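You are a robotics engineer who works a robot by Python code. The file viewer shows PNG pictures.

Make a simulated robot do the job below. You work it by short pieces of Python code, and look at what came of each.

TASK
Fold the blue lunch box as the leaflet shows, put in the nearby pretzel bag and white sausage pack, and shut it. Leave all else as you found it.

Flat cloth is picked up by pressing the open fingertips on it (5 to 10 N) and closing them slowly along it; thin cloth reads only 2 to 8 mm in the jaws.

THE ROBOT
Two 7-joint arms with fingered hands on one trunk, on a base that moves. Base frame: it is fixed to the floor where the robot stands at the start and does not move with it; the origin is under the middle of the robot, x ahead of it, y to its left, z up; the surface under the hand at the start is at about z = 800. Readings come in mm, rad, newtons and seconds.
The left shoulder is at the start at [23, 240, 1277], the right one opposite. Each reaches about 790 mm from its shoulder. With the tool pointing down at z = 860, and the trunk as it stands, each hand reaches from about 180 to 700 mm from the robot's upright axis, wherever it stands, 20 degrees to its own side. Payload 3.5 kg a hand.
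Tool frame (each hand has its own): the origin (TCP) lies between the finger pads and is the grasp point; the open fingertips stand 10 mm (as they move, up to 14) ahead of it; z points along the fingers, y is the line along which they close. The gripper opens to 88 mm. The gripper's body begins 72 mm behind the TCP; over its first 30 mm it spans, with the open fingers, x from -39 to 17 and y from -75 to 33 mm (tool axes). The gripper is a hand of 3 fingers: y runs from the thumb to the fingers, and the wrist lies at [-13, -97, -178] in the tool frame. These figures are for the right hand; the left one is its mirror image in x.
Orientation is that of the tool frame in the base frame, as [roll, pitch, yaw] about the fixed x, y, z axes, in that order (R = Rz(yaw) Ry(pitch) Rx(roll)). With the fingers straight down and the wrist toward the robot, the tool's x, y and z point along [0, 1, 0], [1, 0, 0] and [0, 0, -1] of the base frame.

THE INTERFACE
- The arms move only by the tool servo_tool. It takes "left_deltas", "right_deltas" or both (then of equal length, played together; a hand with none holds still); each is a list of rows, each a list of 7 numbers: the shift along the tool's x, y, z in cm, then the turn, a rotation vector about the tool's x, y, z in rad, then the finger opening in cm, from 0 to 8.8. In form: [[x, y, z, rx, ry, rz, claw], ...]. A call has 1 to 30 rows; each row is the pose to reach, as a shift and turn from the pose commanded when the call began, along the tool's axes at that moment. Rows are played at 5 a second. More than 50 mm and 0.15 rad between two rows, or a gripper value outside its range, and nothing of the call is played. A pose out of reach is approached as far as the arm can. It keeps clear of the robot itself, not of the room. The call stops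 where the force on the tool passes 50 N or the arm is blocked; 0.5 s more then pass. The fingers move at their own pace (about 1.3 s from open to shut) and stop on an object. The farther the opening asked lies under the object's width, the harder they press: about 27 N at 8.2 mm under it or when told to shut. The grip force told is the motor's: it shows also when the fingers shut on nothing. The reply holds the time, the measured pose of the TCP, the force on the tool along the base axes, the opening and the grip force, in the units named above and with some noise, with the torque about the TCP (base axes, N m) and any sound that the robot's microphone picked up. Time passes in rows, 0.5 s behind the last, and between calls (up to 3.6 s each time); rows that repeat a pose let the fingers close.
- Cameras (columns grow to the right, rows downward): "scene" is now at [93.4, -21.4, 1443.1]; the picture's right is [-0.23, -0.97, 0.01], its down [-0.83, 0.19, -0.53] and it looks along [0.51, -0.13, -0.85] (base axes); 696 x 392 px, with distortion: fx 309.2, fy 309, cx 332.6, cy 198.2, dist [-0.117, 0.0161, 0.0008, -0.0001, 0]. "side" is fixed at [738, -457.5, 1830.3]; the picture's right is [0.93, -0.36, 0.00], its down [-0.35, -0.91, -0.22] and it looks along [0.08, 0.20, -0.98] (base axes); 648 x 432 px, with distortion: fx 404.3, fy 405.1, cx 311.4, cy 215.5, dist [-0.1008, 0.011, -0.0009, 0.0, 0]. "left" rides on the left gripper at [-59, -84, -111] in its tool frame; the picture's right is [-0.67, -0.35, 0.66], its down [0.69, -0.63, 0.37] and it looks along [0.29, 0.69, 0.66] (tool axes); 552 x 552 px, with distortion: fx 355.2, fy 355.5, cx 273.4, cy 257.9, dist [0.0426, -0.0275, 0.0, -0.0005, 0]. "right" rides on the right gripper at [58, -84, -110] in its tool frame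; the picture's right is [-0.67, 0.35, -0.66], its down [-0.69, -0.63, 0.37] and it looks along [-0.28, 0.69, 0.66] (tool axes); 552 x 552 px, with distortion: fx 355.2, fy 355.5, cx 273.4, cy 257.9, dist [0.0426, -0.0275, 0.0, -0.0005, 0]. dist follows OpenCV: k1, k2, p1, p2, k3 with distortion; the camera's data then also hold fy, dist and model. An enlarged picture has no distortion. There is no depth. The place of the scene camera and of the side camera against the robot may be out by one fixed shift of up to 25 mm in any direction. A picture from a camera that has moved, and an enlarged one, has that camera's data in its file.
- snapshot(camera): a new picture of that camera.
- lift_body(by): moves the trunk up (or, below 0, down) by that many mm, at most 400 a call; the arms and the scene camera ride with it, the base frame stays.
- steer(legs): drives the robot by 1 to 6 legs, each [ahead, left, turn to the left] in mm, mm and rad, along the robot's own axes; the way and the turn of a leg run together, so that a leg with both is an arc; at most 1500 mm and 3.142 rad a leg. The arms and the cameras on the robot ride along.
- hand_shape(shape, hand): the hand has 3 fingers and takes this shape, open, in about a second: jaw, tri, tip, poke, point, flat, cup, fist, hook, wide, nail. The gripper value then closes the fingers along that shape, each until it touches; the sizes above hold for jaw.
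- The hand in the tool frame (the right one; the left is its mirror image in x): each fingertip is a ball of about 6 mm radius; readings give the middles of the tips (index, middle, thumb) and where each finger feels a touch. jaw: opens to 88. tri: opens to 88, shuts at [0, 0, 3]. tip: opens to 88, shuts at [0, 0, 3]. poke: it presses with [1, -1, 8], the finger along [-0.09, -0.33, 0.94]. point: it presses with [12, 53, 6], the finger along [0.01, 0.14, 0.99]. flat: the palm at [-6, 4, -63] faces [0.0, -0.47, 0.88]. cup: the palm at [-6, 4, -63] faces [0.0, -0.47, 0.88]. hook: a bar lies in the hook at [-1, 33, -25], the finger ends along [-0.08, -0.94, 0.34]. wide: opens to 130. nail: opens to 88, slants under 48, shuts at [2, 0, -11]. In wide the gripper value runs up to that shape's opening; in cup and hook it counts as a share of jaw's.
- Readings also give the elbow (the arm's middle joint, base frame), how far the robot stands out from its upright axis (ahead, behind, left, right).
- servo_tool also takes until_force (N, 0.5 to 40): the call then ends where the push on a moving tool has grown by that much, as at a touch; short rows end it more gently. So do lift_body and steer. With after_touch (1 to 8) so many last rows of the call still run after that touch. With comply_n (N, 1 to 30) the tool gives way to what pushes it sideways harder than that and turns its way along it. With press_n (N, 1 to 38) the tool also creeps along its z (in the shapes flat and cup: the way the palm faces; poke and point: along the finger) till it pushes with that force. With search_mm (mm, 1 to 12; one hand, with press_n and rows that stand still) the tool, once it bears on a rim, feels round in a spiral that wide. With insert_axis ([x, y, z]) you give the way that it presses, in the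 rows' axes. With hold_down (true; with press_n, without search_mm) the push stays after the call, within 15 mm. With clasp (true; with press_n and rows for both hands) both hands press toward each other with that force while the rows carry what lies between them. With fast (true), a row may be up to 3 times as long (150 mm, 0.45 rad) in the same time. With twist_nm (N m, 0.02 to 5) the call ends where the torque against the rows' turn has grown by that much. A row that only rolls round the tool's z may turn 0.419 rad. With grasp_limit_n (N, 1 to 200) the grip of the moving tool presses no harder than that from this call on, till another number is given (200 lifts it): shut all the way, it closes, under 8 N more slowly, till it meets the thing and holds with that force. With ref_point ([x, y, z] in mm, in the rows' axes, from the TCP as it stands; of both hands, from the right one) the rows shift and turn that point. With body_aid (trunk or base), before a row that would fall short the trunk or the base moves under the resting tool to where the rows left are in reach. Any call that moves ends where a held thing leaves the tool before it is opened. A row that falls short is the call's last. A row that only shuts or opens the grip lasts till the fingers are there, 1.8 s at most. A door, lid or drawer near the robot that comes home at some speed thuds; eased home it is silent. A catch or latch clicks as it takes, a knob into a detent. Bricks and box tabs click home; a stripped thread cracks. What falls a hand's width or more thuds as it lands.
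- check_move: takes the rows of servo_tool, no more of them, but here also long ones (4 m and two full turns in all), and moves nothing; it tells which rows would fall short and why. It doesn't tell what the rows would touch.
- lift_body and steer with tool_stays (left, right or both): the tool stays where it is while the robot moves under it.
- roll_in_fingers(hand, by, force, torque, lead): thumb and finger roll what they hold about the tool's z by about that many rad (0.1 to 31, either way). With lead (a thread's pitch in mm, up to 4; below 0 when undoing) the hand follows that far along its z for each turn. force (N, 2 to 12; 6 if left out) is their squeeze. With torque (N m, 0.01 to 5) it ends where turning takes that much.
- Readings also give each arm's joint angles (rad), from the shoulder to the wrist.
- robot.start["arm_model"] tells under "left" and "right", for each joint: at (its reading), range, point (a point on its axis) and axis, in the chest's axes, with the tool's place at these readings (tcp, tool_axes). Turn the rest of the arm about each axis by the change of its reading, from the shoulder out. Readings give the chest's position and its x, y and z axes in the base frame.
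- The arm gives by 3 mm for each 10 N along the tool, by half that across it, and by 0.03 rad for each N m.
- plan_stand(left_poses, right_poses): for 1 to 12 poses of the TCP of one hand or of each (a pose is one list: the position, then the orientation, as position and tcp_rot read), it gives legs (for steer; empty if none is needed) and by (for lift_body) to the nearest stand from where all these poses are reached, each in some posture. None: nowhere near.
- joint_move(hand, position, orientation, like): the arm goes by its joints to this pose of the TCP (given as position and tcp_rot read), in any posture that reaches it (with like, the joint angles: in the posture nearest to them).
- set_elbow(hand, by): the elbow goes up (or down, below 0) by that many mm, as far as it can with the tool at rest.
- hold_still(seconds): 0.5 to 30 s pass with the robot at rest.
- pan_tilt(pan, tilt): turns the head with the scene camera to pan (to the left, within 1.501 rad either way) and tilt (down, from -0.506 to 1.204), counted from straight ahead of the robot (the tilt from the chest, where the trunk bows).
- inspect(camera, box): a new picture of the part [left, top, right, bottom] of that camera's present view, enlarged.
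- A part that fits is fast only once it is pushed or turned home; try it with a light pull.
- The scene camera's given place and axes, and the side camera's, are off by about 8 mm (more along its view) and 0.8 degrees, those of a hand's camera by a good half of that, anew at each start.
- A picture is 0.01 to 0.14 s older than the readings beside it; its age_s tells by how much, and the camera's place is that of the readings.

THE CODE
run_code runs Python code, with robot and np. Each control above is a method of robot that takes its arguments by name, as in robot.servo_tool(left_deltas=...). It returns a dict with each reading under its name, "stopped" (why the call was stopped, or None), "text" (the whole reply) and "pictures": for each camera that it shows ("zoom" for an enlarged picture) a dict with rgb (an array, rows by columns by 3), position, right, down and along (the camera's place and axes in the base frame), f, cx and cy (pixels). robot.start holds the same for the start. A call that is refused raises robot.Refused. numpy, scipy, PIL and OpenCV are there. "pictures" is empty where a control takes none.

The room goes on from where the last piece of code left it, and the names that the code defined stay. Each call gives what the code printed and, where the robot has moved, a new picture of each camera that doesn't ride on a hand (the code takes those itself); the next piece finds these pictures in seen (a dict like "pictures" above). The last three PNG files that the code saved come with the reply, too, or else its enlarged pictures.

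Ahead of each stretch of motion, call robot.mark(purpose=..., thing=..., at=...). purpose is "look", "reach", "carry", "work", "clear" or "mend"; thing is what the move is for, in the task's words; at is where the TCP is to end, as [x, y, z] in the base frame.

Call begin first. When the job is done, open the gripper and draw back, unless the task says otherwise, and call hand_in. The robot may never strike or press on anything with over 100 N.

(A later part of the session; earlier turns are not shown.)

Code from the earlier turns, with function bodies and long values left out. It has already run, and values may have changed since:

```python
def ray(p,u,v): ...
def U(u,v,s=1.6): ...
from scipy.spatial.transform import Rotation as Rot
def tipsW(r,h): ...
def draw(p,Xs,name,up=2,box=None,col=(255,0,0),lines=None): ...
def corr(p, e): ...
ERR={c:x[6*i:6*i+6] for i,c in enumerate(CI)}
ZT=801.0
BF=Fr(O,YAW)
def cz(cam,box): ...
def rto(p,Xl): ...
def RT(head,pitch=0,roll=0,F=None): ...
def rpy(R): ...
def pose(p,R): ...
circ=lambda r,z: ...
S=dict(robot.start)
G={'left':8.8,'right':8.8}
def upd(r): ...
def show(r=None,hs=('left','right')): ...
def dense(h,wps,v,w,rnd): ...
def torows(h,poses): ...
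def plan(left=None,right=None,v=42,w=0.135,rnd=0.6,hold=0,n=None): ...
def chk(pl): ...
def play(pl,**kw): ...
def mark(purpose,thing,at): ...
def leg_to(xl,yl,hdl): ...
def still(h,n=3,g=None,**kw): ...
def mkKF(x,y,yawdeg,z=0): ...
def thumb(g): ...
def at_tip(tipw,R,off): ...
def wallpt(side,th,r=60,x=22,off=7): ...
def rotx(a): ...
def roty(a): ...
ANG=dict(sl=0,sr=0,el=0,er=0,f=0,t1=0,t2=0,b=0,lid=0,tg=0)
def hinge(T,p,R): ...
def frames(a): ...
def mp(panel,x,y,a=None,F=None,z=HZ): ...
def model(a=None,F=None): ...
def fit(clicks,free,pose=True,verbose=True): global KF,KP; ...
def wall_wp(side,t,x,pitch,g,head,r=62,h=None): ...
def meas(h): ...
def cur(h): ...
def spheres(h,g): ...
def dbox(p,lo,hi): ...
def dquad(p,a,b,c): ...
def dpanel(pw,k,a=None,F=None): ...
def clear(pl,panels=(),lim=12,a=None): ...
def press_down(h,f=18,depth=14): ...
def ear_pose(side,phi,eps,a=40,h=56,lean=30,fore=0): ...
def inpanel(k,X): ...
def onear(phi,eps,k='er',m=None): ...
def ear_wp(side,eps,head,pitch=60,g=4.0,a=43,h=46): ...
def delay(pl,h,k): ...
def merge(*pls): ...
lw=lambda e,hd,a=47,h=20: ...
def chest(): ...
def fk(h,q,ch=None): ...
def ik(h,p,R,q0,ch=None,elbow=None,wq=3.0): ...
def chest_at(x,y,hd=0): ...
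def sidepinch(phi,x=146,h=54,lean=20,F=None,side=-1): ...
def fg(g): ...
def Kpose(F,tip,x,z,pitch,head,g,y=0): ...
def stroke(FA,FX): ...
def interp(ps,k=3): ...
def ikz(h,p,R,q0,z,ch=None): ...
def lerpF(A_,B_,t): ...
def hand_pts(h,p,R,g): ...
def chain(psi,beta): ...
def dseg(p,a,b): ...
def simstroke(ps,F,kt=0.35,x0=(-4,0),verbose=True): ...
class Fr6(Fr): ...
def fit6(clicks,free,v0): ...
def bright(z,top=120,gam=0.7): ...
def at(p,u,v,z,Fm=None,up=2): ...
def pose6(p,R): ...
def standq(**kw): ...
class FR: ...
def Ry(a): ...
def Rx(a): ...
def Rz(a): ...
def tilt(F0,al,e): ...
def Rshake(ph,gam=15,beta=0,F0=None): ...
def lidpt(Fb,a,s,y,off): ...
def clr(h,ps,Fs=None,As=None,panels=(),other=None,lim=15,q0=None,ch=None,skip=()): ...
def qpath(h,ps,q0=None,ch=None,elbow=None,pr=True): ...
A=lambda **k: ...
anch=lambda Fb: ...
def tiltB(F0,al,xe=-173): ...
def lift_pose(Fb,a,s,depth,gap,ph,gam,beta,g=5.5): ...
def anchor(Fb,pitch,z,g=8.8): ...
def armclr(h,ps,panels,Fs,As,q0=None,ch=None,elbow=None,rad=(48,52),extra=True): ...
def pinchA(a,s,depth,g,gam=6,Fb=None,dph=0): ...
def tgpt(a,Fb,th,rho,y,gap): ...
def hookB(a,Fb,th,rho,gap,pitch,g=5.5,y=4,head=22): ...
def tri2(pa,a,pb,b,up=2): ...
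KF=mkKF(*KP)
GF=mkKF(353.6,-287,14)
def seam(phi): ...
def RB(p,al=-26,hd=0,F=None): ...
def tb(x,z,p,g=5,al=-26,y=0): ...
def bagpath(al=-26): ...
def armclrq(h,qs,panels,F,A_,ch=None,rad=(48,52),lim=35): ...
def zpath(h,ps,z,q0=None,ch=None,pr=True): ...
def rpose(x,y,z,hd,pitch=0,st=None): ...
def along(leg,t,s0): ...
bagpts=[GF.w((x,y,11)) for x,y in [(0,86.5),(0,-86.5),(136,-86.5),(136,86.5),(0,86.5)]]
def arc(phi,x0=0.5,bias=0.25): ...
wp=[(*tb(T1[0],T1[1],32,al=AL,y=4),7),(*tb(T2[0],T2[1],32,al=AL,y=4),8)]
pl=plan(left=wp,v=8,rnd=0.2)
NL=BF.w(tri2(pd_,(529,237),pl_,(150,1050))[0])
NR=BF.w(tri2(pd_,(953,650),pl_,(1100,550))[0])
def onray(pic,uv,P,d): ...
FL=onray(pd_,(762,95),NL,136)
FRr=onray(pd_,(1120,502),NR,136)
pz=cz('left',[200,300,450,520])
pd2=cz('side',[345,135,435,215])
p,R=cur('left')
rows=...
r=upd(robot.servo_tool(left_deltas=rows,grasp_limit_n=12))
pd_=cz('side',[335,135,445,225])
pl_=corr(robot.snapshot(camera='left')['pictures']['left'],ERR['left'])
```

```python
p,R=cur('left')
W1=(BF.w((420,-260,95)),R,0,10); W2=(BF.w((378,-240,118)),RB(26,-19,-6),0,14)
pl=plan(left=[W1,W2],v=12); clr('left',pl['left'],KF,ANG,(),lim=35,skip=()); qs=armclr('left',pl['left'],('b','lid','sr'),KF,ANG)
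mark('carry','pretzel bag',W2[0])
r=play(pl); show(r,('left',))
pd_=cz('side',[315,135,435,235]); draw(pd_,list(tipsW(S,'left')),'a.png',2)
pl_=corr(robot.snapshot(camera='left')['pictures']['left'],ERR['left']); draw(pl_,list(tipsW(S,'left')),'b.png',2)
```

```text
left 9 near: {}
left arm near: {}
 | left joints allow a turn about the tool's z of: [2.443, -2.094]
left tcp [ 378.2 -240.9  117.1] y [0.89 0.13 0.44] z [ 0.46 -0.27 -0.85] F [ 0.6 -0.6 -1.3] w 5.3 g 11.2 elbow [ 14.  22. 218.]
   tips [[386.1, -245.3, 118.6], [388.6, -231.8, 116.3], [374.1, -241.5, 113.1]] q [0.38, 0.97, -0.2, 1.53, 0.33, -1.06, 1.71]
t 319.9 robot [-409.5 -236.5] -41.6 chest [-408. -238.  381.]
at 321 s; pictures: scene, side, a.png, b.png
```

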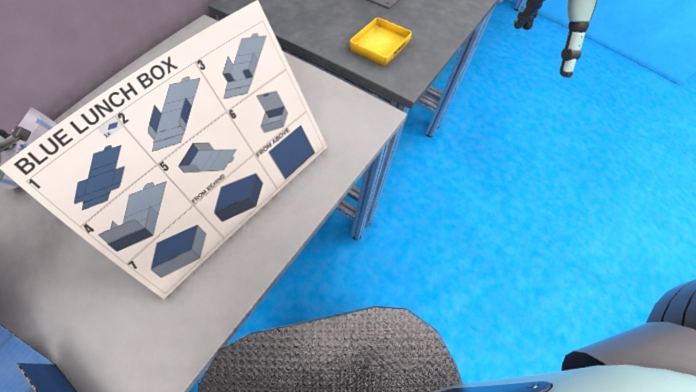

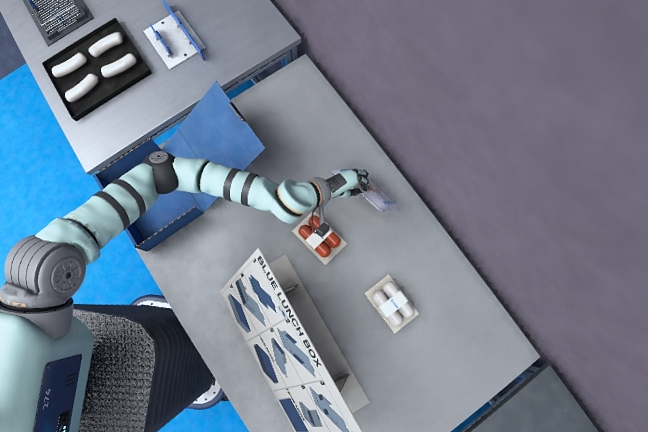

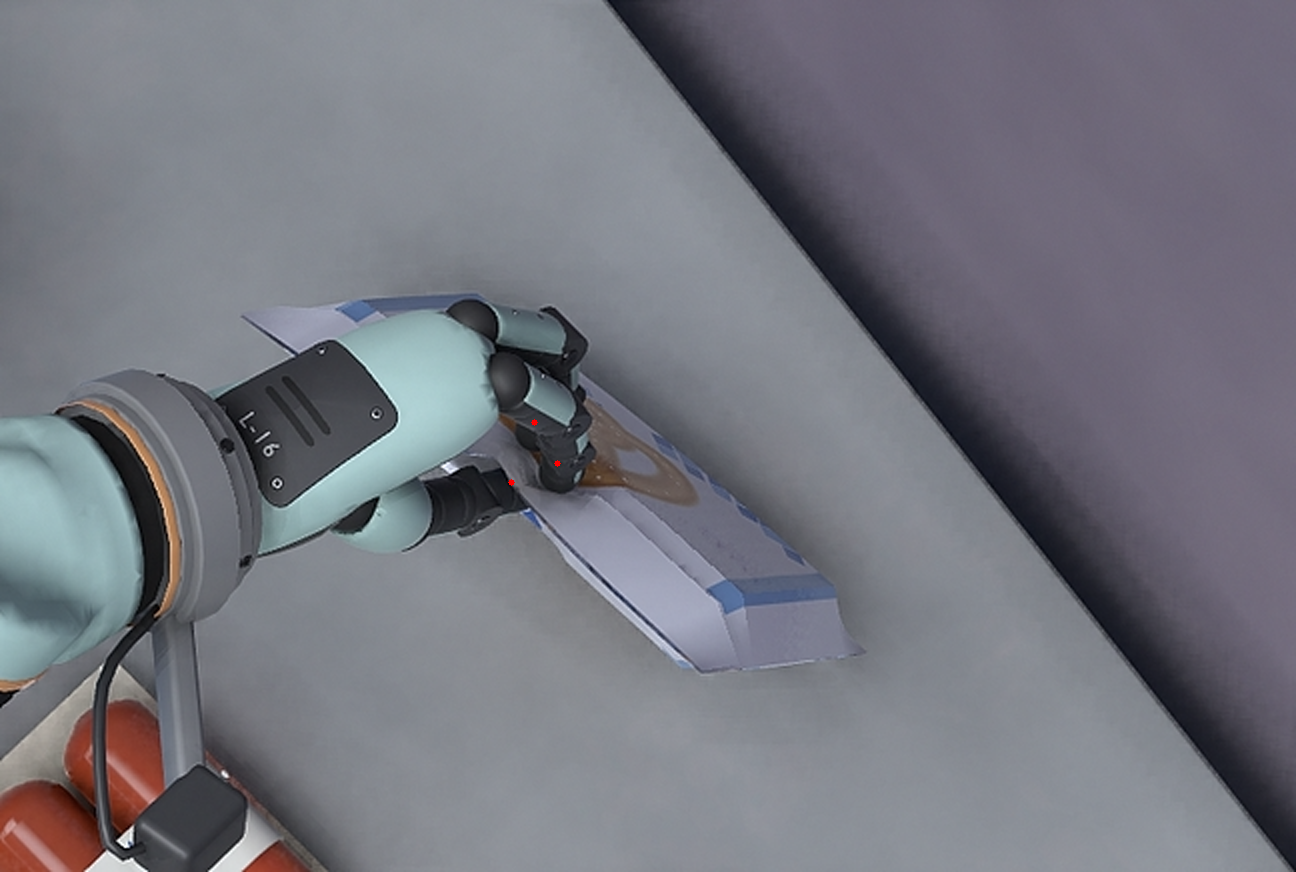

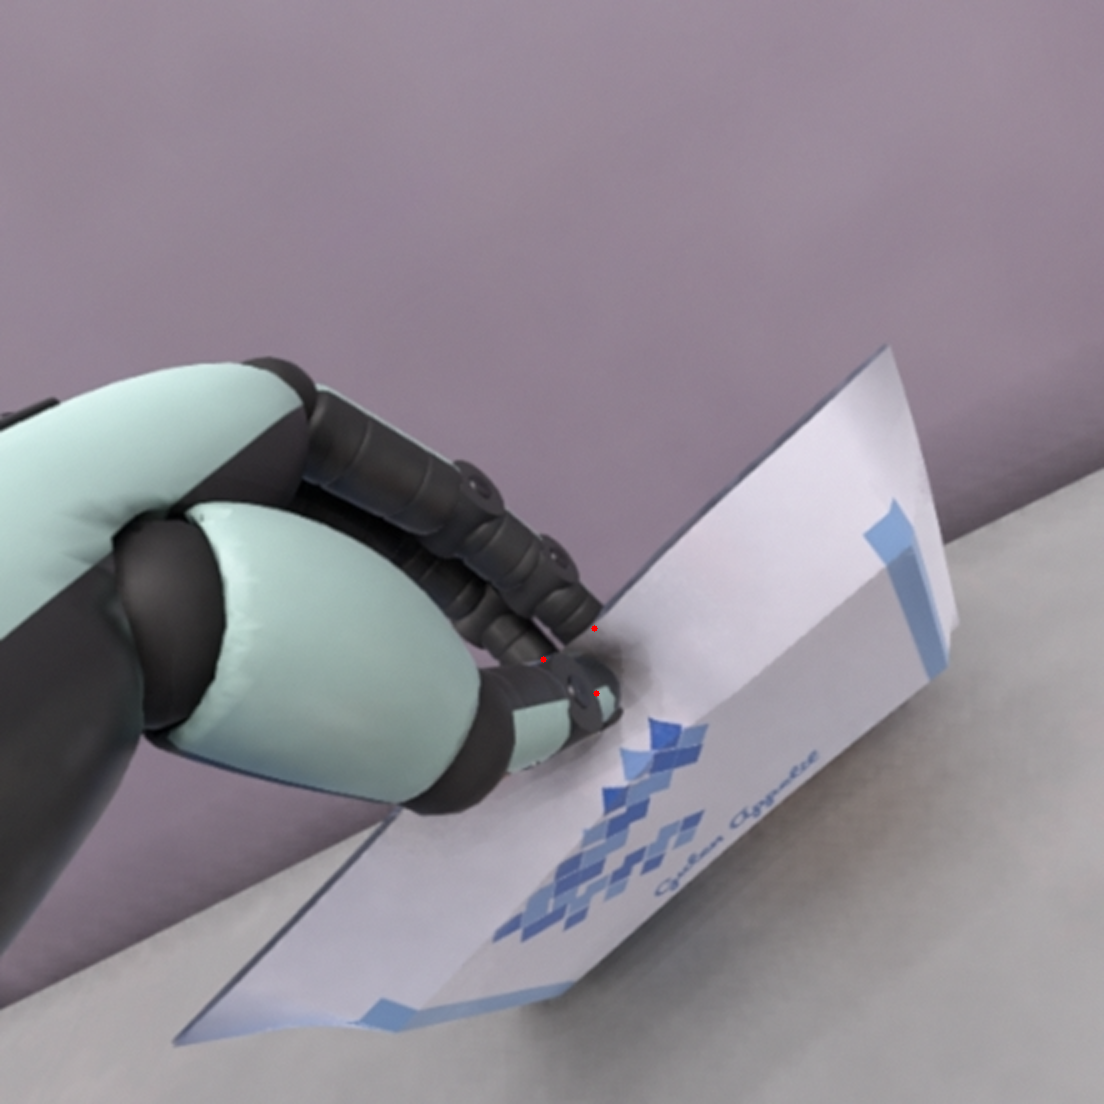

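```python
p,R=cur('left')
a=tri2(pd_,(243,316),pl_,(176,1043)); b=tri2(pd_,(703,671),pl_,(888,346)); c=tri2(pd_,(864,652),pl_,(957,625)); print(a,b,c)
NL,NR,FRr=[BF.w(x[0]) for x in(a,b,c)]
for n,X in(('NL',NL),('NR',NR),('FR',FRr),('nearmid',(NL+NR)/2)): print(n,'tool',((X-p)@R).round(1))
AB=-17
def KB(x,z,pitch,g=0,y=0,hd=0): return (KF.w((x,y,z)),RT(hd,pitch,F=KF)@Ry(AB),g)
def tiltp(t,pitch,x0=170,r_=124): return KB(x0-r_*np.cos(np.radians(t)),4+r_*np.sin(np.radians(t)),pitch)
carry=[(BF.w((365,-215,190)),RT(-5,15)@Ry(AB),0),(BF.w((260,-140,285)),RT(-25,10)@Ry(AB),0),(BF.w((110,-70,280)),RT(-20,8)@Ry(AB),0),KB(160,235,8,y=-15,hd=-4),KB(150,190,10)]
lay=[KB(150,132,12),tiltp(70,18),tiltp(55,22),tiltp(40,18),tiltp(26,10)]
pl=plan(left=carry+lay,v=30)
print(len(pl['left']),chk(pl)); qs=armclr('left',pl['left'],('b','lid','sr','sl','f'),KF,ANG); clr('left',pl['left'],KF,ANG,('b','lid','tg','sr','sl','f'),lim=25)
for q in qs[::3]+[qs[-1]]: print(q.round(2),BF.l(fk('left',q)[2][3]).round(0),BF.l(fk('left',q)[2][5]).round(0))
```

```text
(array([ 341.5, -159.5,  112.5]), np.float64(1.5)) (array([ 376.7, -317.4,  142.8]), np.float64(4.9)) (array([ 455. , -330.3,   19.2]), np.float64(5.0))
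NL tool [ 78.8 -24.1 -34.6]
NR tool [-80.7   0.1  -2.1]
FR tool [-55.8  13.6 142.1]
nearmid tool [ -1.  -12.  -18.3]
28 every row is in reach
left fingertips at the last pose, as now bent (base frame): [[427.0, -38.0, 858.0], [427.0, -24.0, 855.0], [414.0, -36.0, 855.0]]
left arm near: {}
left 28 near: {'thenar-f': (15.8, 27)}
[ 0.38  1.03 -0.2   1.55  0.45 -1.05  1.65] [ 23.  31. 233.] [ 214. -183.  242.]
[ 0.29  1.39 -0.11  1.65  1.14 -0.98  1.28] [ 26.  87. 326.] [ 224. -120.  343.]
[-0.15  1.48  0.4   1.79  1.56 -1.02  0.94] [-15. 138. 357.] [190. -59. 402.]
[-0.42  1.31  0.83  1.99  1.76 -1.28  0.89] [-63. 171. 332.] [133. -13. 432.]
[-0.64  1.09  1.1   2.28  1.81 -1.42  1.  ] [-135.  200.  306.] [ 50.  19. 431.]
[-0.8   0.78  1.28  2.45  1.88 -1.48  0.95] [-231.  207.  278.] [-22.  66. 416.]
[-0.89  0.44  1.4   2.49  1.95 -1.51  0.76] [-329.  176.  250.] [-86. 120. 392.]
[-0.77  0.1   1.34  2.46  1.81 -1.52  0.49] [-376.  100.  187.] [-125.  141.  320.]
[-0.63 -0.31  1.39  2.39  1.87 -1.42 -0.11] [-413.  -19.  150.] [-190.  142.  232.]
[-0.73 -0.4   1.29  2.34  1.82 -1.47 -0.15] [-439.  -35.  169.] [-215.  142.  205.]
[-0.73 -0.4   1.29  2.34  1.82 -1.47 -0.15] [-439.  -35.  169.] [-215.  142.  205.]
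at 324 s; pictures: scene, side
```

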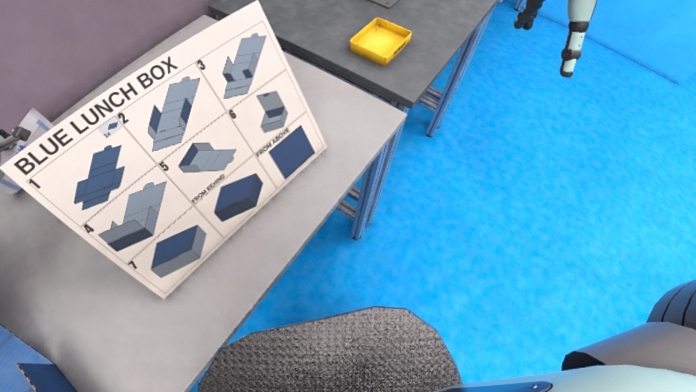

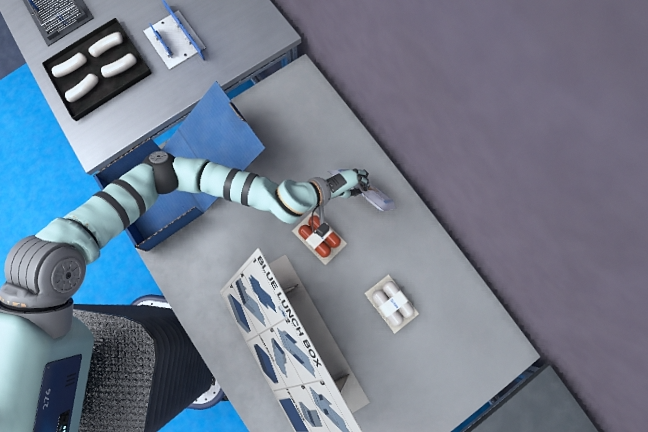

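```python
AB=-14
carry=[(BF.w((368,-220,185)),RT(-3,16)@Ry(AB),0,20),(BF.w((270,-140,275)),RT(-22,10)@Ry(AB),0),(BF.w((140,-60,270)),RT(-18,10)@Ry(AB),0),(BF.w((62,30,245)),RT(-8,10)@Ry(AB),0)]
pl=plan(left=carry,v=30); clr('left',pl['left'],KF,ANG,('b','lid','tg','sr','sl','f'),lim=40); qs=armclr('left',pl['left'],('b','lid','sr','sl','f'),KF,ANG); print(qs[-1].round(2))
mark('carry','pretzel bag',carry[-1][0])
r=play(pl); show(r,('left',))
pl_=corr(robot.snapshot(camera='left')['pictures']['left'],ERR['left']); draw(pl_,list(tipsW(S,'left')),'b.png',2)
x_,y_,h_=S['robot x, y, heading']; s0=np.r_[BF.l([x_,y_,ZT])[:2],np.degrees(h_-BF.yaw)]
sts=[(s0[0],s0[1],h) for h in np.linspace(s0[2],30,13)]
clr('right',[(*rpose(390,-320,325,-5,-5,st),8.8) for st in sts],KF,ANG,(),lim=70)
q=np.array(S['left_joint angles']); p,R=cur('left')
for st in sts[::3]:
    ch=chest_at(*st); q,e=ik('left',p,R,q,ch); print(q.round(2),round(e,1),BF.l(fk('left',q,ch)[2][3]).round(0))
```

```text
left 19 near: {}
left arm near: {}
[-0.84  0.57  1.33  2.46  1.81 -1.48  0.82]
 | left joints allow a turn about the tool's z of: [1.571, -0.175]
left tcp [ 60.6  29.8 245.6] y [ 0.97 -0.14  0.18] z [ 0.14 -0.26 -0.96] F [ 0.4 -0.1 -0.8] w 3.9 g 12.5 elbow [-296.  197.  272.]
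   tips [[72.0, 22.2, 245.1], [70.7, 37.7, 241.2], [59.4, 28.5, 245.2]] q [-0.9, 0.59, 1.32, 2.46, 1.79, -1.4, 0.8]
t 329.3 robot [-409.5 -236.5] -41.6 chest [-411. -237.  382.]
right 13 near: {'idx-leaf': (45.8, 9), 'mid-leaf': (45.0, 9)}
[-0.9   0.59  1.31  2.46  1.78 -1.4   0.8 ] 0.0 [-297.  197.  270.]
[-0.57  1.07  0.9   2.4   1.59 -1.35  1.04] 0.0 [-273.  259.  290.]
[ 0.22  1.16  0.18  2.25  1.53 -1.48  1.12] 0.0 [-255.  265.  268.]
[ 0.76  0.81 -0.26  2.01  1.46 -1.62  1.03] 0.0 [-261.  229.  238.]
[ 1.05  0.45 -0.48  1.68  1.41 -1.57  0.82] 0.0 [-288.  185.  246.]
at 329 s; pictures: scene, side, b.png
```

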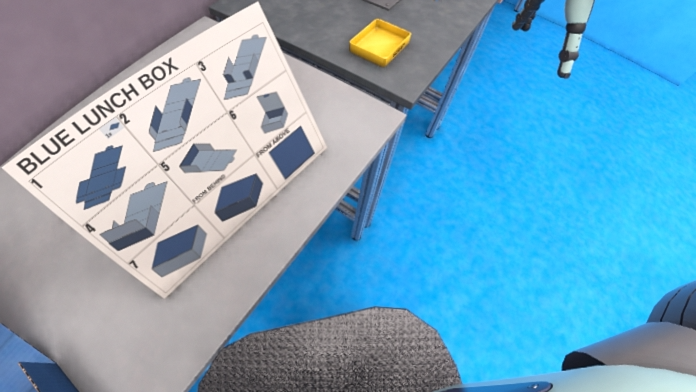

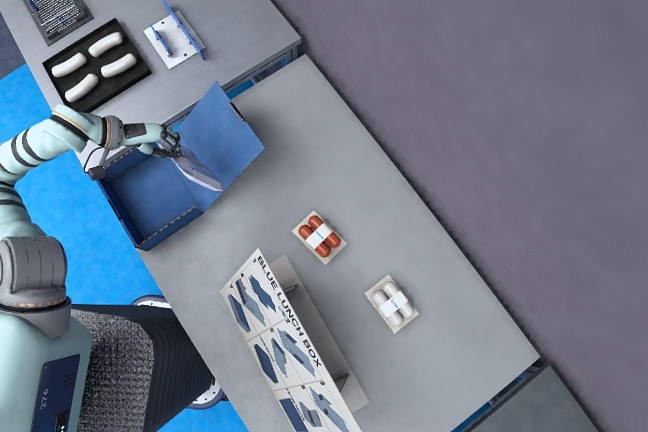

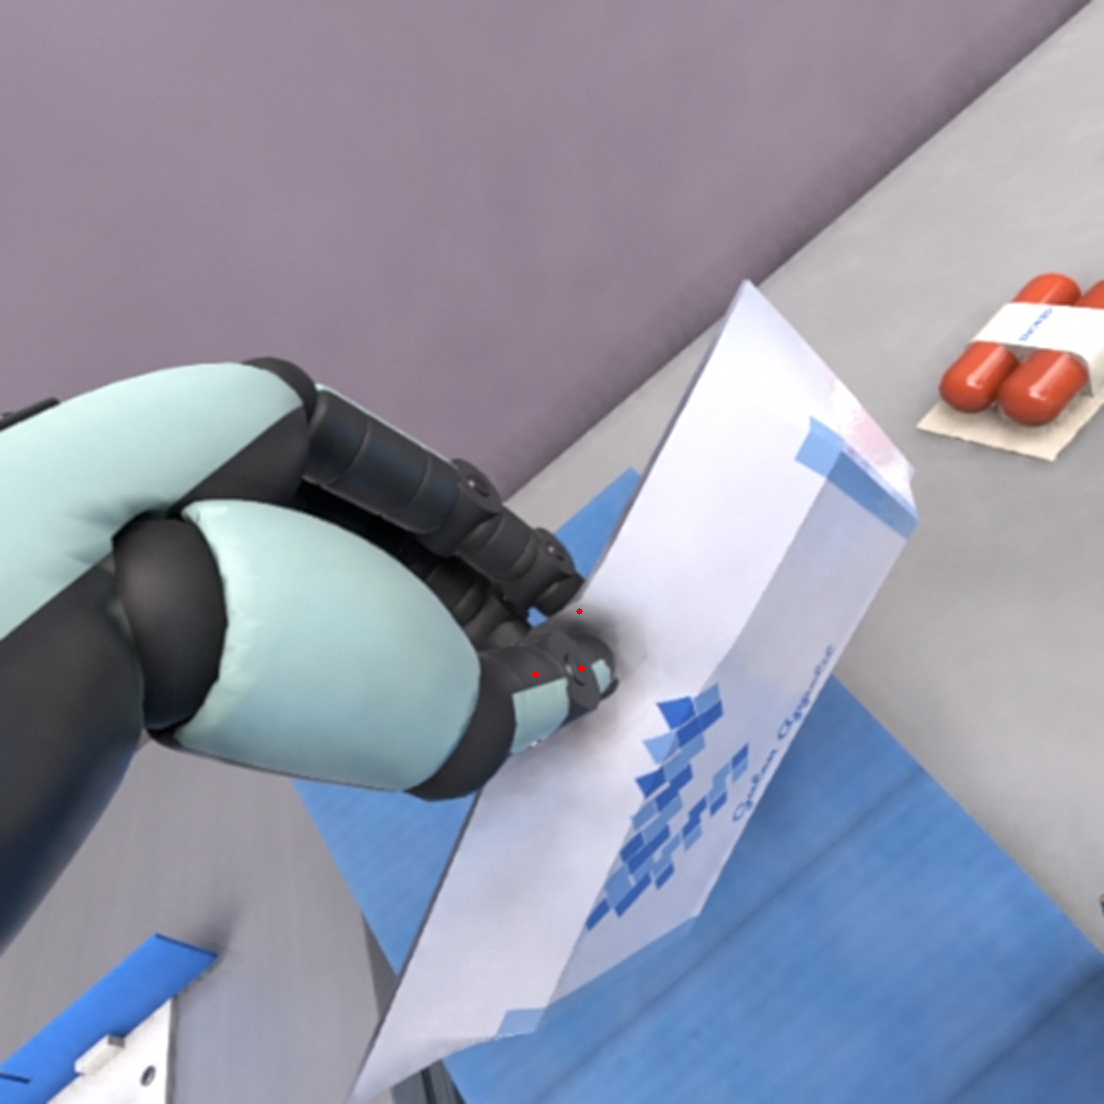

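```python
p,R=cur('left')
def onray2(pic,uv,P,d,sg):
    o,v=ray(pic,*U(*uv,2)); v=v/np.linalg.norm(v); b=v@(o-P); c=(o-P)@(o-P)-d*d; s=np.sqrt(max(b*b-c,0)); return o+v*(-b+sg*s)
sd=corr(seen['side'],ERR['side'])
t=tri2(sd,(2*222+.5,2*190+.5),pl_,(747,280)); print('NR',t,KF.l(BF.w(t[0])),'tcp',KF.l(p))
dv=KF.l(p)-KF.l(BF.w(t[0])); print('seam heading',np.degrees(np.arctan2(dv[1],dv[0]))-90)
HD=-20
def KB(x,z,pitch,g=0,y=0,hd=HD): return (KF.w((x,y,z)),RT(0,pitch,F=KF)@Rot.from_euler('z',-hd,degrees=True).as_matrix()@Ry(AB),g)
print(KB(150,130,12)[1].T@BF.R)
wp=[KB(170,205,10,y=-8,hd=-16),(*KB(152,160,11),16),(*KB(146,124,12),10)]
pl=plan(left=wp,v=24); c=chk(pl); print(c); clr('left',pl['left'],KF,ANG,('b','lid','tg','sr','sl','f'),lim=30); qs=armclr('left',pl['left'],('b','lid','sr','sl','f'),KF,ANG); print(qs[-1].round(2))
if c.startswith('every row'):
    mark('carry','pretzel bag',wp[-1][0]); r=play(pl); show(r,('left',))
    pl_=corr(robot.snapshot(camera='left')['pictures']['left'],ERR['left']); draw(pl_,list(tipsW(S,'left')),'b.png',2)
    pd_=cz('side',[80,100,250,260]); draw(pd_,list(tipsW(S,'left')),'a.png',2,lines=model(ANG,KF))
```

```text
NR (array([105.6, -96.8, 236.4]), np.float64(38.3)) [ 255.1 -174.8  236.4] tcp [210.089 -48.191 245.6  ]
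seam heading 19.571033438094318
[[ 0.375  0.912 -0.168]
 [ 0.919 -0.342  0.195]
 [ 0.121 -0.227 -0.966]]
every row is in reach
left fingertips at the last pose, as now bent (base frame): [[510.0, -19.0, 923.0], [515.0, -6.0, 920.0], [503.0, -10.0, 922.0]]
left 11 near: {}
left arm near: {}
[-0.78  0.11  1.2   2.31  1.89 -1.48 -0.01]
 | left joints allow a turn about the tool's z of: [4.189, -0.524]
left tcp [ -4.   78.5 121.5] y [ 0.92 -0.34  0.19] z [ 0.11 -0.23 -0.97] F [-0.4  0.1  0.4] w 2.1 g 12.0 elbow [-376.  102.  192.]
   tips [[1.4, 71.2, 121.2], [7.5, 82.7, 117.7], [-4.1, 81.9, 119.3]] q [-0.78, 0.12, 1.2, 2.31, 1.9, -1.49, -0.0]
t 335.6 robot [-409.5 -236.5] -41.6 chest [-411. -237.  381.]
at 336 s; pictures: scene, side, b.png, a.png
```

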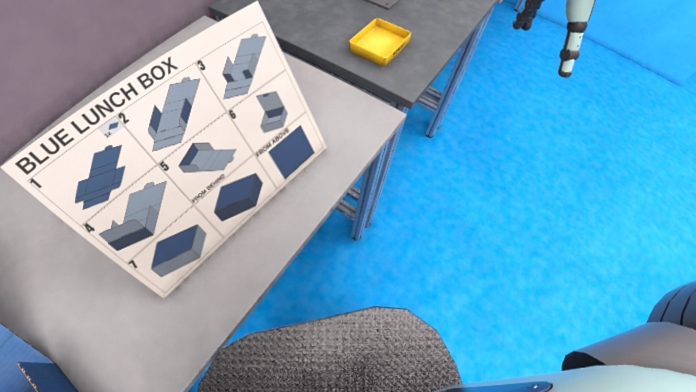

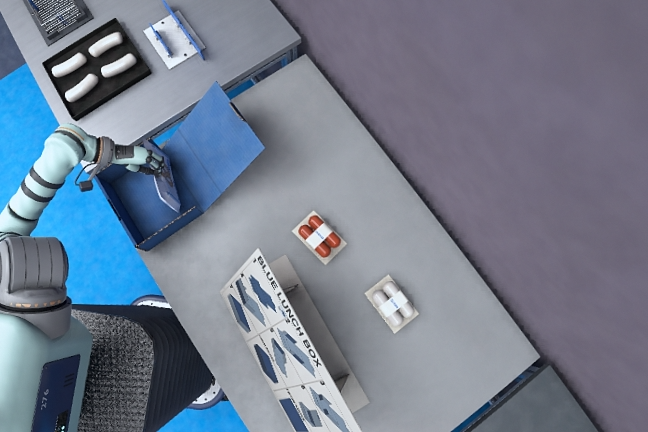

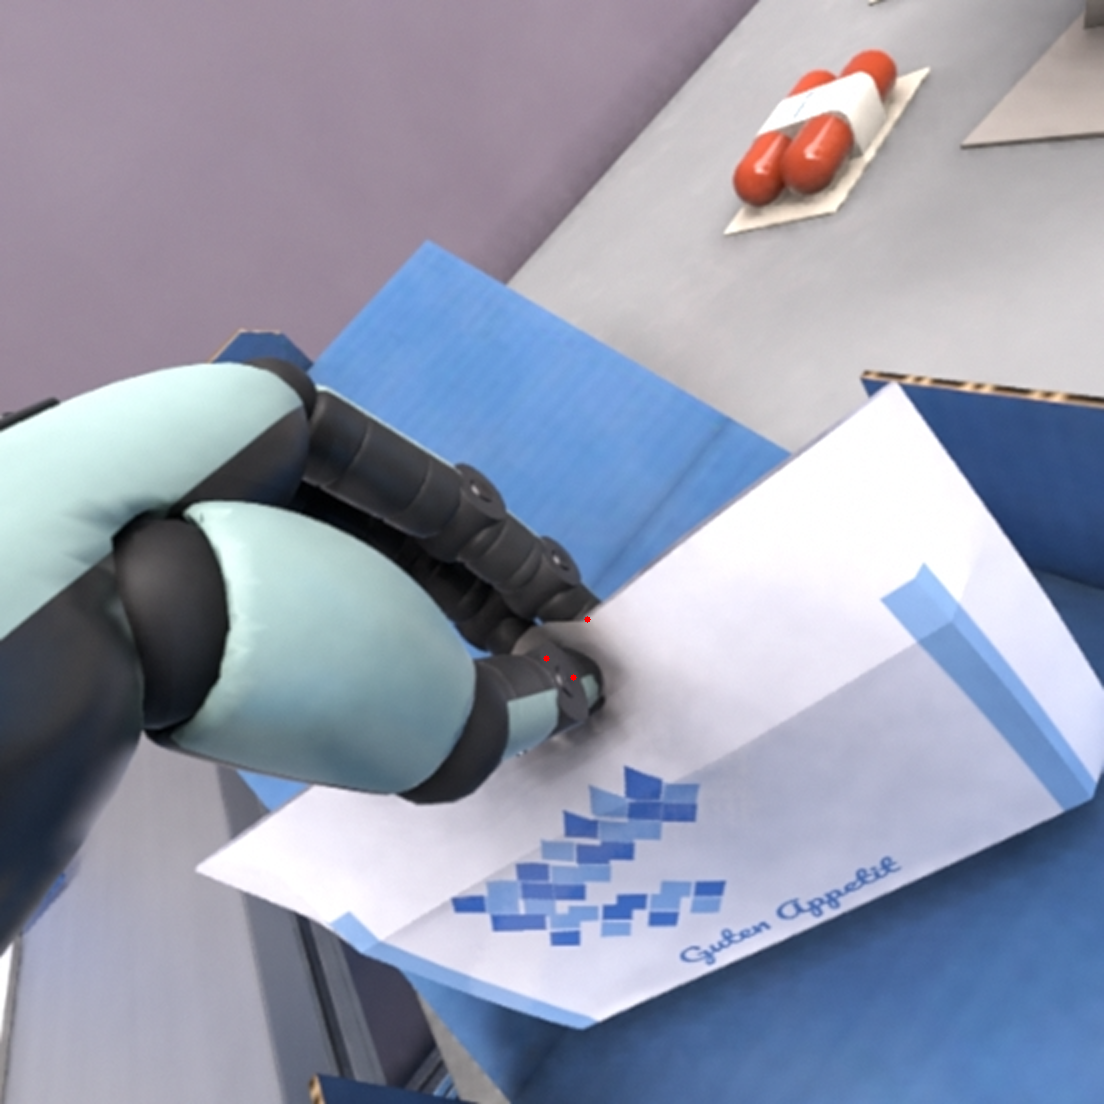

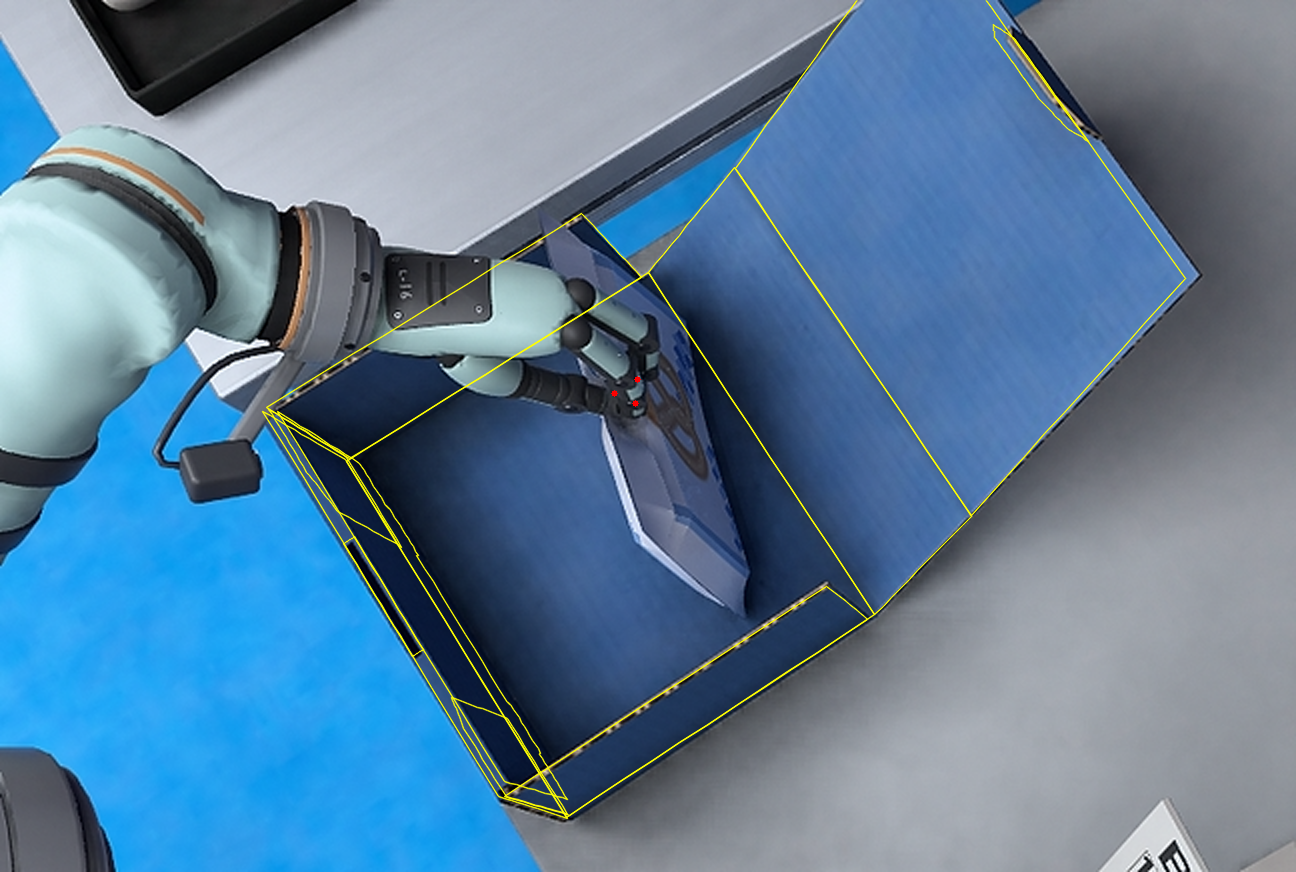

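```python
print('FR',at(pd_,744,618,2,KF),'NR',tri2(pd_,(637,545),pl_,(893,383)),'NL',tri2(pd_,(540,210),pl_,(196,869)))
def KB(x,z,pitch,g=0,y=0,hd=0): return (KF.w((x,y,z)),RT(0,pitch,F=KF)@Rot.from_euler('z',-hd,degrees=True).as_matrix()@Ry(AB),g)
def tiltp(t,pitch,hd,x0=171,r_=121): return KB(x0-r_*np.cos(np.radians(t)),3+r_*np.sin(np.radians(t)),pitch,hd=hd)
lay=[KB(142,121,15,hd=-8),tiltp(66,20,-2),tiltp(54,22,0),tiltp(40,18,-2),tiltp(27,10,-4)]
pl=plan(left=lay,v=14,w=0.07); c=chk(pl); print(len(pl['left']),c); clr('left',pl['left'],KF,ANG,('b','lid','tg','sr','sl','f','t2'),lim=30); qs=armclr('left',pl['left'],('b','lid','sr','sl','f'),KF,ANG); print(qs[-1].round(2))
if c.startswith('every row'):
    mark('carry','pretzel bag',lay[-1][0]); r=play(pl); show(r,('left',))
    pl_=corr(robot.snapshot(camera='left')['pictures']['left'],ERR['left']); draw(pl_,list(tipsW(S,'left')),'b.png',2)
    pd_=cz('side',[80,100,250,260]); draw(pd_,list(tipsW(S,'left')),'a.png',2,lines=model(ANG,KF))
```

```text
FR [122.541 -76.429   2.   ] NR (array([-30.4,   9.2, 129.6]), np.float64(0.3)) NL (array([ 16.3, 161.6, 148.2]), np.float64(9.3))
13 every row is in reach
left fingertips at the last pose, as now bent (base frame): [[435.0, -37.0, 859.0], [431.0, -24.0, 856.0], [421.0, -33.0, 857.0]]
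left 13 near: {'thenar-t2': (16.1, 12), 'thumb2-t2': (25.0, 12), 'thenar-f': (19.5, 12)}
left arm near: {}
[-0.77 -0.36  1.23  2.35  1.77 -1.43 -0.19]
 | left joints allow a turn about the tool's z of: [4.014, -0.524]
left tcp [-85.2  77.9  58.1] y [ 0.98 -0.07  0.19] z [ 0.16 -0.24 -0.96] F [-0.6 -0.3 -0.1] w 2.1 g 12.2 elbow [-240. -114.   77.]
   tips [[-78.8, 72.9, 57.4], [-76.6, 85.3, 54.2], [-88.0, 79.9, 55.8]] q [0.19, -0.18, 2.28, 2.34, 2.37, -2.86, 0.39]
t 344.6 robot [-409.5 -236.5] -41.6 chest [-411. -237.  381.]
at 345 s; pictures: scene, side, b.png, a.png
```

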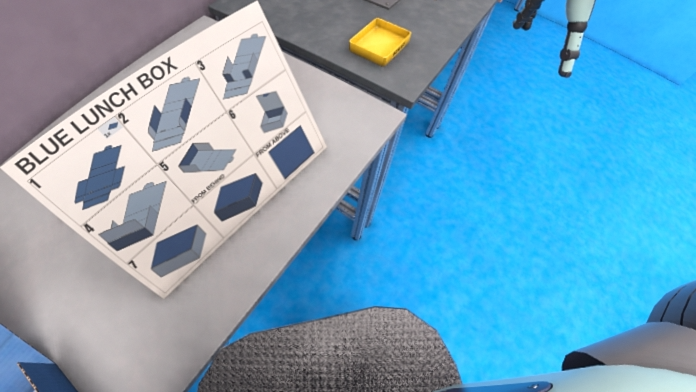

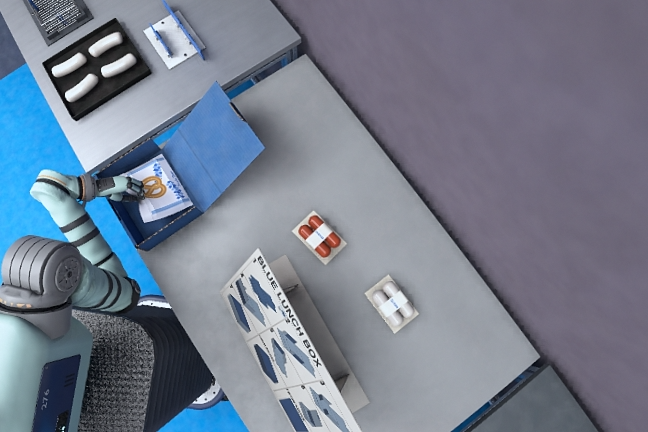

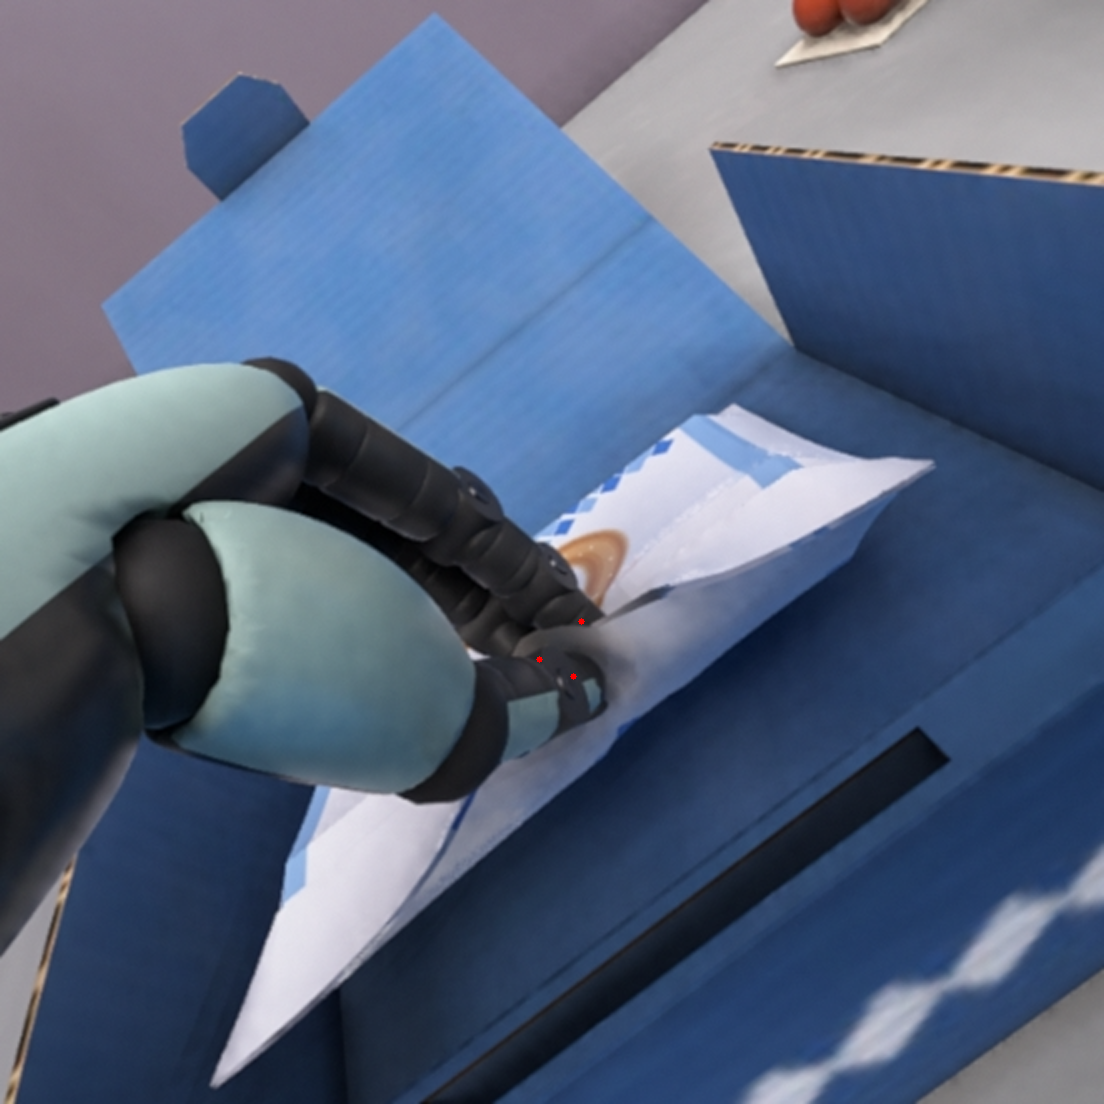

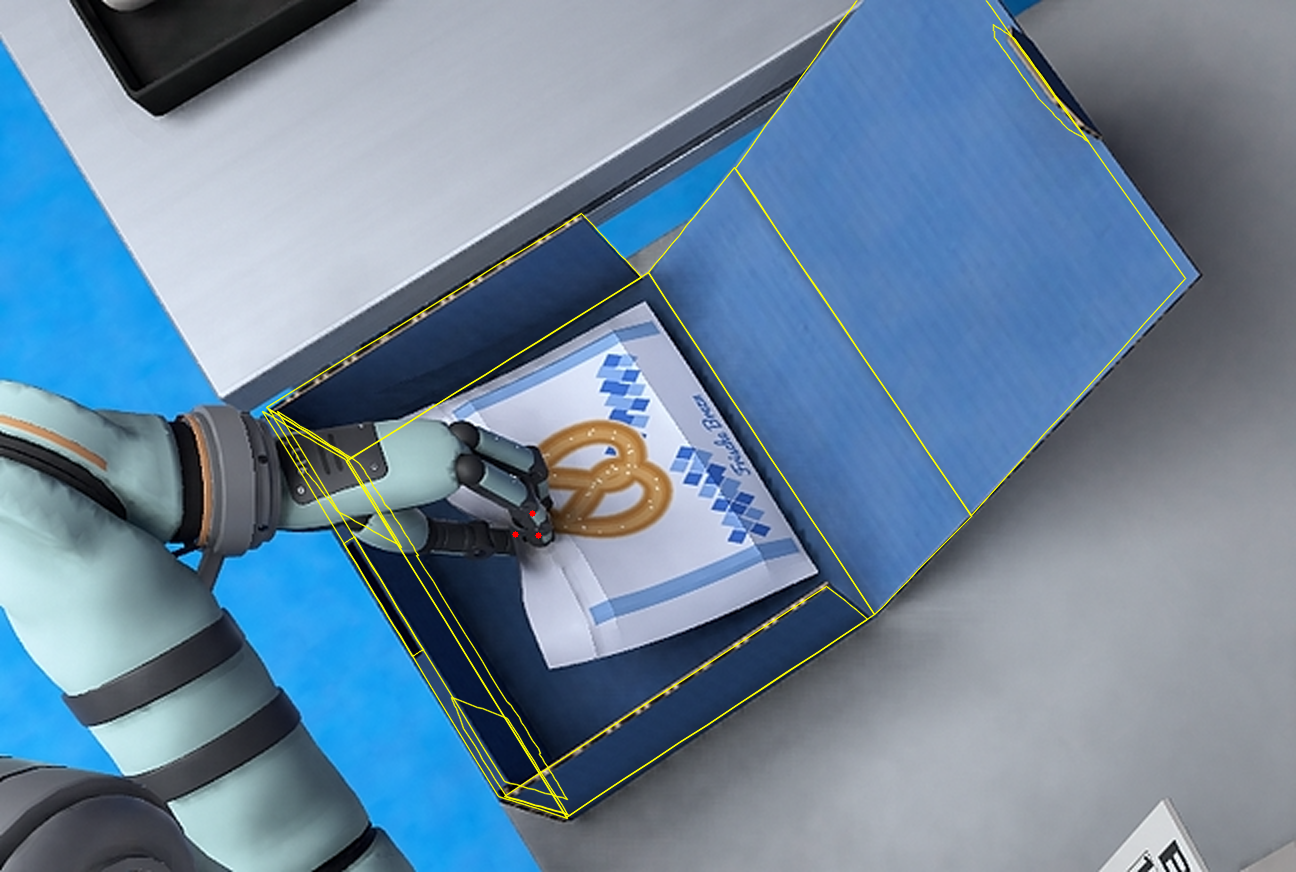

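```python
p,R=cur('left'); q=np.array(S['left_joint angles'])
print('shoulder',BF.l(fk('left',q)[2][1]).round(0),'wrist',BF.l(fk('left',q)[2][5]).round(0)); armclrq('left',[q],('sr','f','sl'),KF,ANG,lim=80)
rel=[(KF.w((56,0,60)),R,2.6,4),(KF.w((48,0,63)),R,3.0,5),(KF.w((50,0,110)),R,3.0,20),(KF.w((60,30,170)),R,3.0)]
pl=plan(left=rel,v=25); print(chk(pl)); qs=qpath('left',pl['left']); armclrq('left',qs,('sr','f','sl'),KF,ANG,lim=80); clr('left',pl['left'],KF,ANG,('sr','sl','f','t2'),lim=30)
print('turn now with tool_stays')
qq=q.copy(); L=[]
for st in [(s0[0],s0[1],h) for h in np.linspace(s0[2],30,13)]:
    ch=chest_at(*st); qq,e=ik('left',p,R,qq,ch); print(round(st[2]),qq.round(2),round(e,1),BF.l(fk('left',qq,ch)[2][3]).round(0))
```

```text
shoulder [-219.  -86.  378.] wrist [-209.  140.  209.]
left arm near: {'upper-sr': (66.4, 0), 'upper-f': (65.7, 0), 'upper-table': (50.0, 0), 'fore-table': (54.0, 0), 'fore-sr': (41.8, 0), 'fore-f': (38.7, 0)}
left hand would fall short: row 5, 6, 7, 8, 9, 10 (row 5: the arm would meet the robot's body; short by 8.0 mm and 0.0 rad; another posture of the arm reaches the last pose; with body_aid the robot looks for a place from which the rows are in reach)
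left fingertips at the last pose, as now bent (base frame): [[421.0, -8.0, 971.0], [418.0, 4.0, 969.0], [410.0, -4.0, 968.0]]
0 [ 0.19 -0.19  2.28  2.34  2.37 -2.86  0.38] err 0.0 elbow [-240. -115.   78.] wrist [-210.  139.  208.]
1 [ 0.18 -0.2   2.29  2.34  2.38 -2.85  0.38] err 0.0 elbow [-244. -115.   78.] wrist [-214.  139.  209.]
2 [ 0.17 -0.21  2.29  2.35  2.39 -2.84  0.37] err 0.0 elbow [-249. -114.   78.] wrist [-218.  139.  210.]
3 [ 0.15 -0.22  2.29  2.36  2.41 -2.83  0.38] err 0.0 elbow [-255. -112.   79.] wrist [-222.  139.  213.]
4 [ 0.1  -0.22  2.26  2.38  2.43 -2.81  0.42] err 0.0 elbow [-266. -105.   80.] wrist [-224.  139.  225.]
5 [ 0.04 -0.22  2.21  2.42  2.46 -2.77  0.48] err 0.0 elbow [-278.  -90.   81.] wrist [-223.  140.  244.]
6 [-0.05 -0.19  2.16  2.45  2.49 -2.72  0.56] err 0.0 elbow [-290.  -69.   84.] wrist [-221.  144.  265.]
7 [-0.14 -0.14  2.11  2.46  2.52 -2.68  0.63] err 0.0 elbow [-298.  -39.   89.] wrist [-218.  153.  286.]
8 [-0.22 -0.07  2.07  2.45  2.54 -2.64  0.69] err 0.0 elbow [-305.   -8.   96.] wrist [-214.  164.  308.]
9 [-0.26 -0.03  2.05  2.44  2.56 -2.62  0.72] err 0.0 elbow [-307.    8.  101.] wrist [-212.  169.  319.]
left arm near: {'upper-sr': (67.9, 0), 'upper-f': (67.0, 0), 'upper-table': (50.5, 0), 'fore-table': (54.5, 0), 'fore-sr': (42.5, 0), 'fore-f': (39.3, 0)}
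left 10 near: {'thumb2-f': (9.3, 3), 'thumb2-t2': (3.6, 3), 'thenar-f': (14.8, 2), 'thenar-t2': (13.2, 2), 'thumb-f': (22.1, 4), 'thumb-t2': (16.4, 4)}
turn now with tool_stays
-42 [ 0.2  -0.19  2.28  2.34  2.36 -2.86  0.38] 0.0 [-238. -115.   78.]
-36 [ 0.26 -0.21  2.17  2.39  2.29 -2.86  0.37] 0.0 [-238. -116.   80.]
-30 [ 0.33 -0.25  2.05  2.43  2.2  -2.86  0.35] 0.0 [-238. -118.   84.]
-24 [ 0.41 -0.28  1.93  2.45  2.09 -2.86  0.31] 0.0 [-236. -122.   91.]
-18 [ 0.5  -0.33  1.84  2.46  1.96 -2.86  0.25] 0.0 [-231. -127.  101.]
-12 [ 0.61 -0.38  1.78  2.45  1.81 -2.86  0.16] 0.0 [-221. -134.  118.]
-6 [ 0.65 -0.4   1.65  2.4   1.72 -2.86  0.15] 9.5 [-224. -123.  125.]
0 [ 0.21 -0.4   1.    2.39  1.35 -2.26  0.01] 0.0 [-330.  -95.   94.]
6 [ 0.21 -0.4   0.83  2.33  1.25 -2.2  -0.01] 0.0 [-341.  -90.   96.]
12 [ 0.23 -0.4   0.69  2.27  1.17 -2.16 -0.02] 0.0 [-350.  -86.   98.]
18 [ 0.25 -0.4   0.56  2.19  1.1  -2.11 -0.04] 0.0 [-358.  -81.  101.]
24 [ 0.27 -0.4   0.45  2.11  1.04 -2.07 -0.05] 0.0 [-366.  -77.  103.]
30 [ 0.3  -0.4   0.34  2.02  1.   -2.02 -0.07] 0.0 [-374.  -72.  107.]
at 349 s; pictures: scene, side
```

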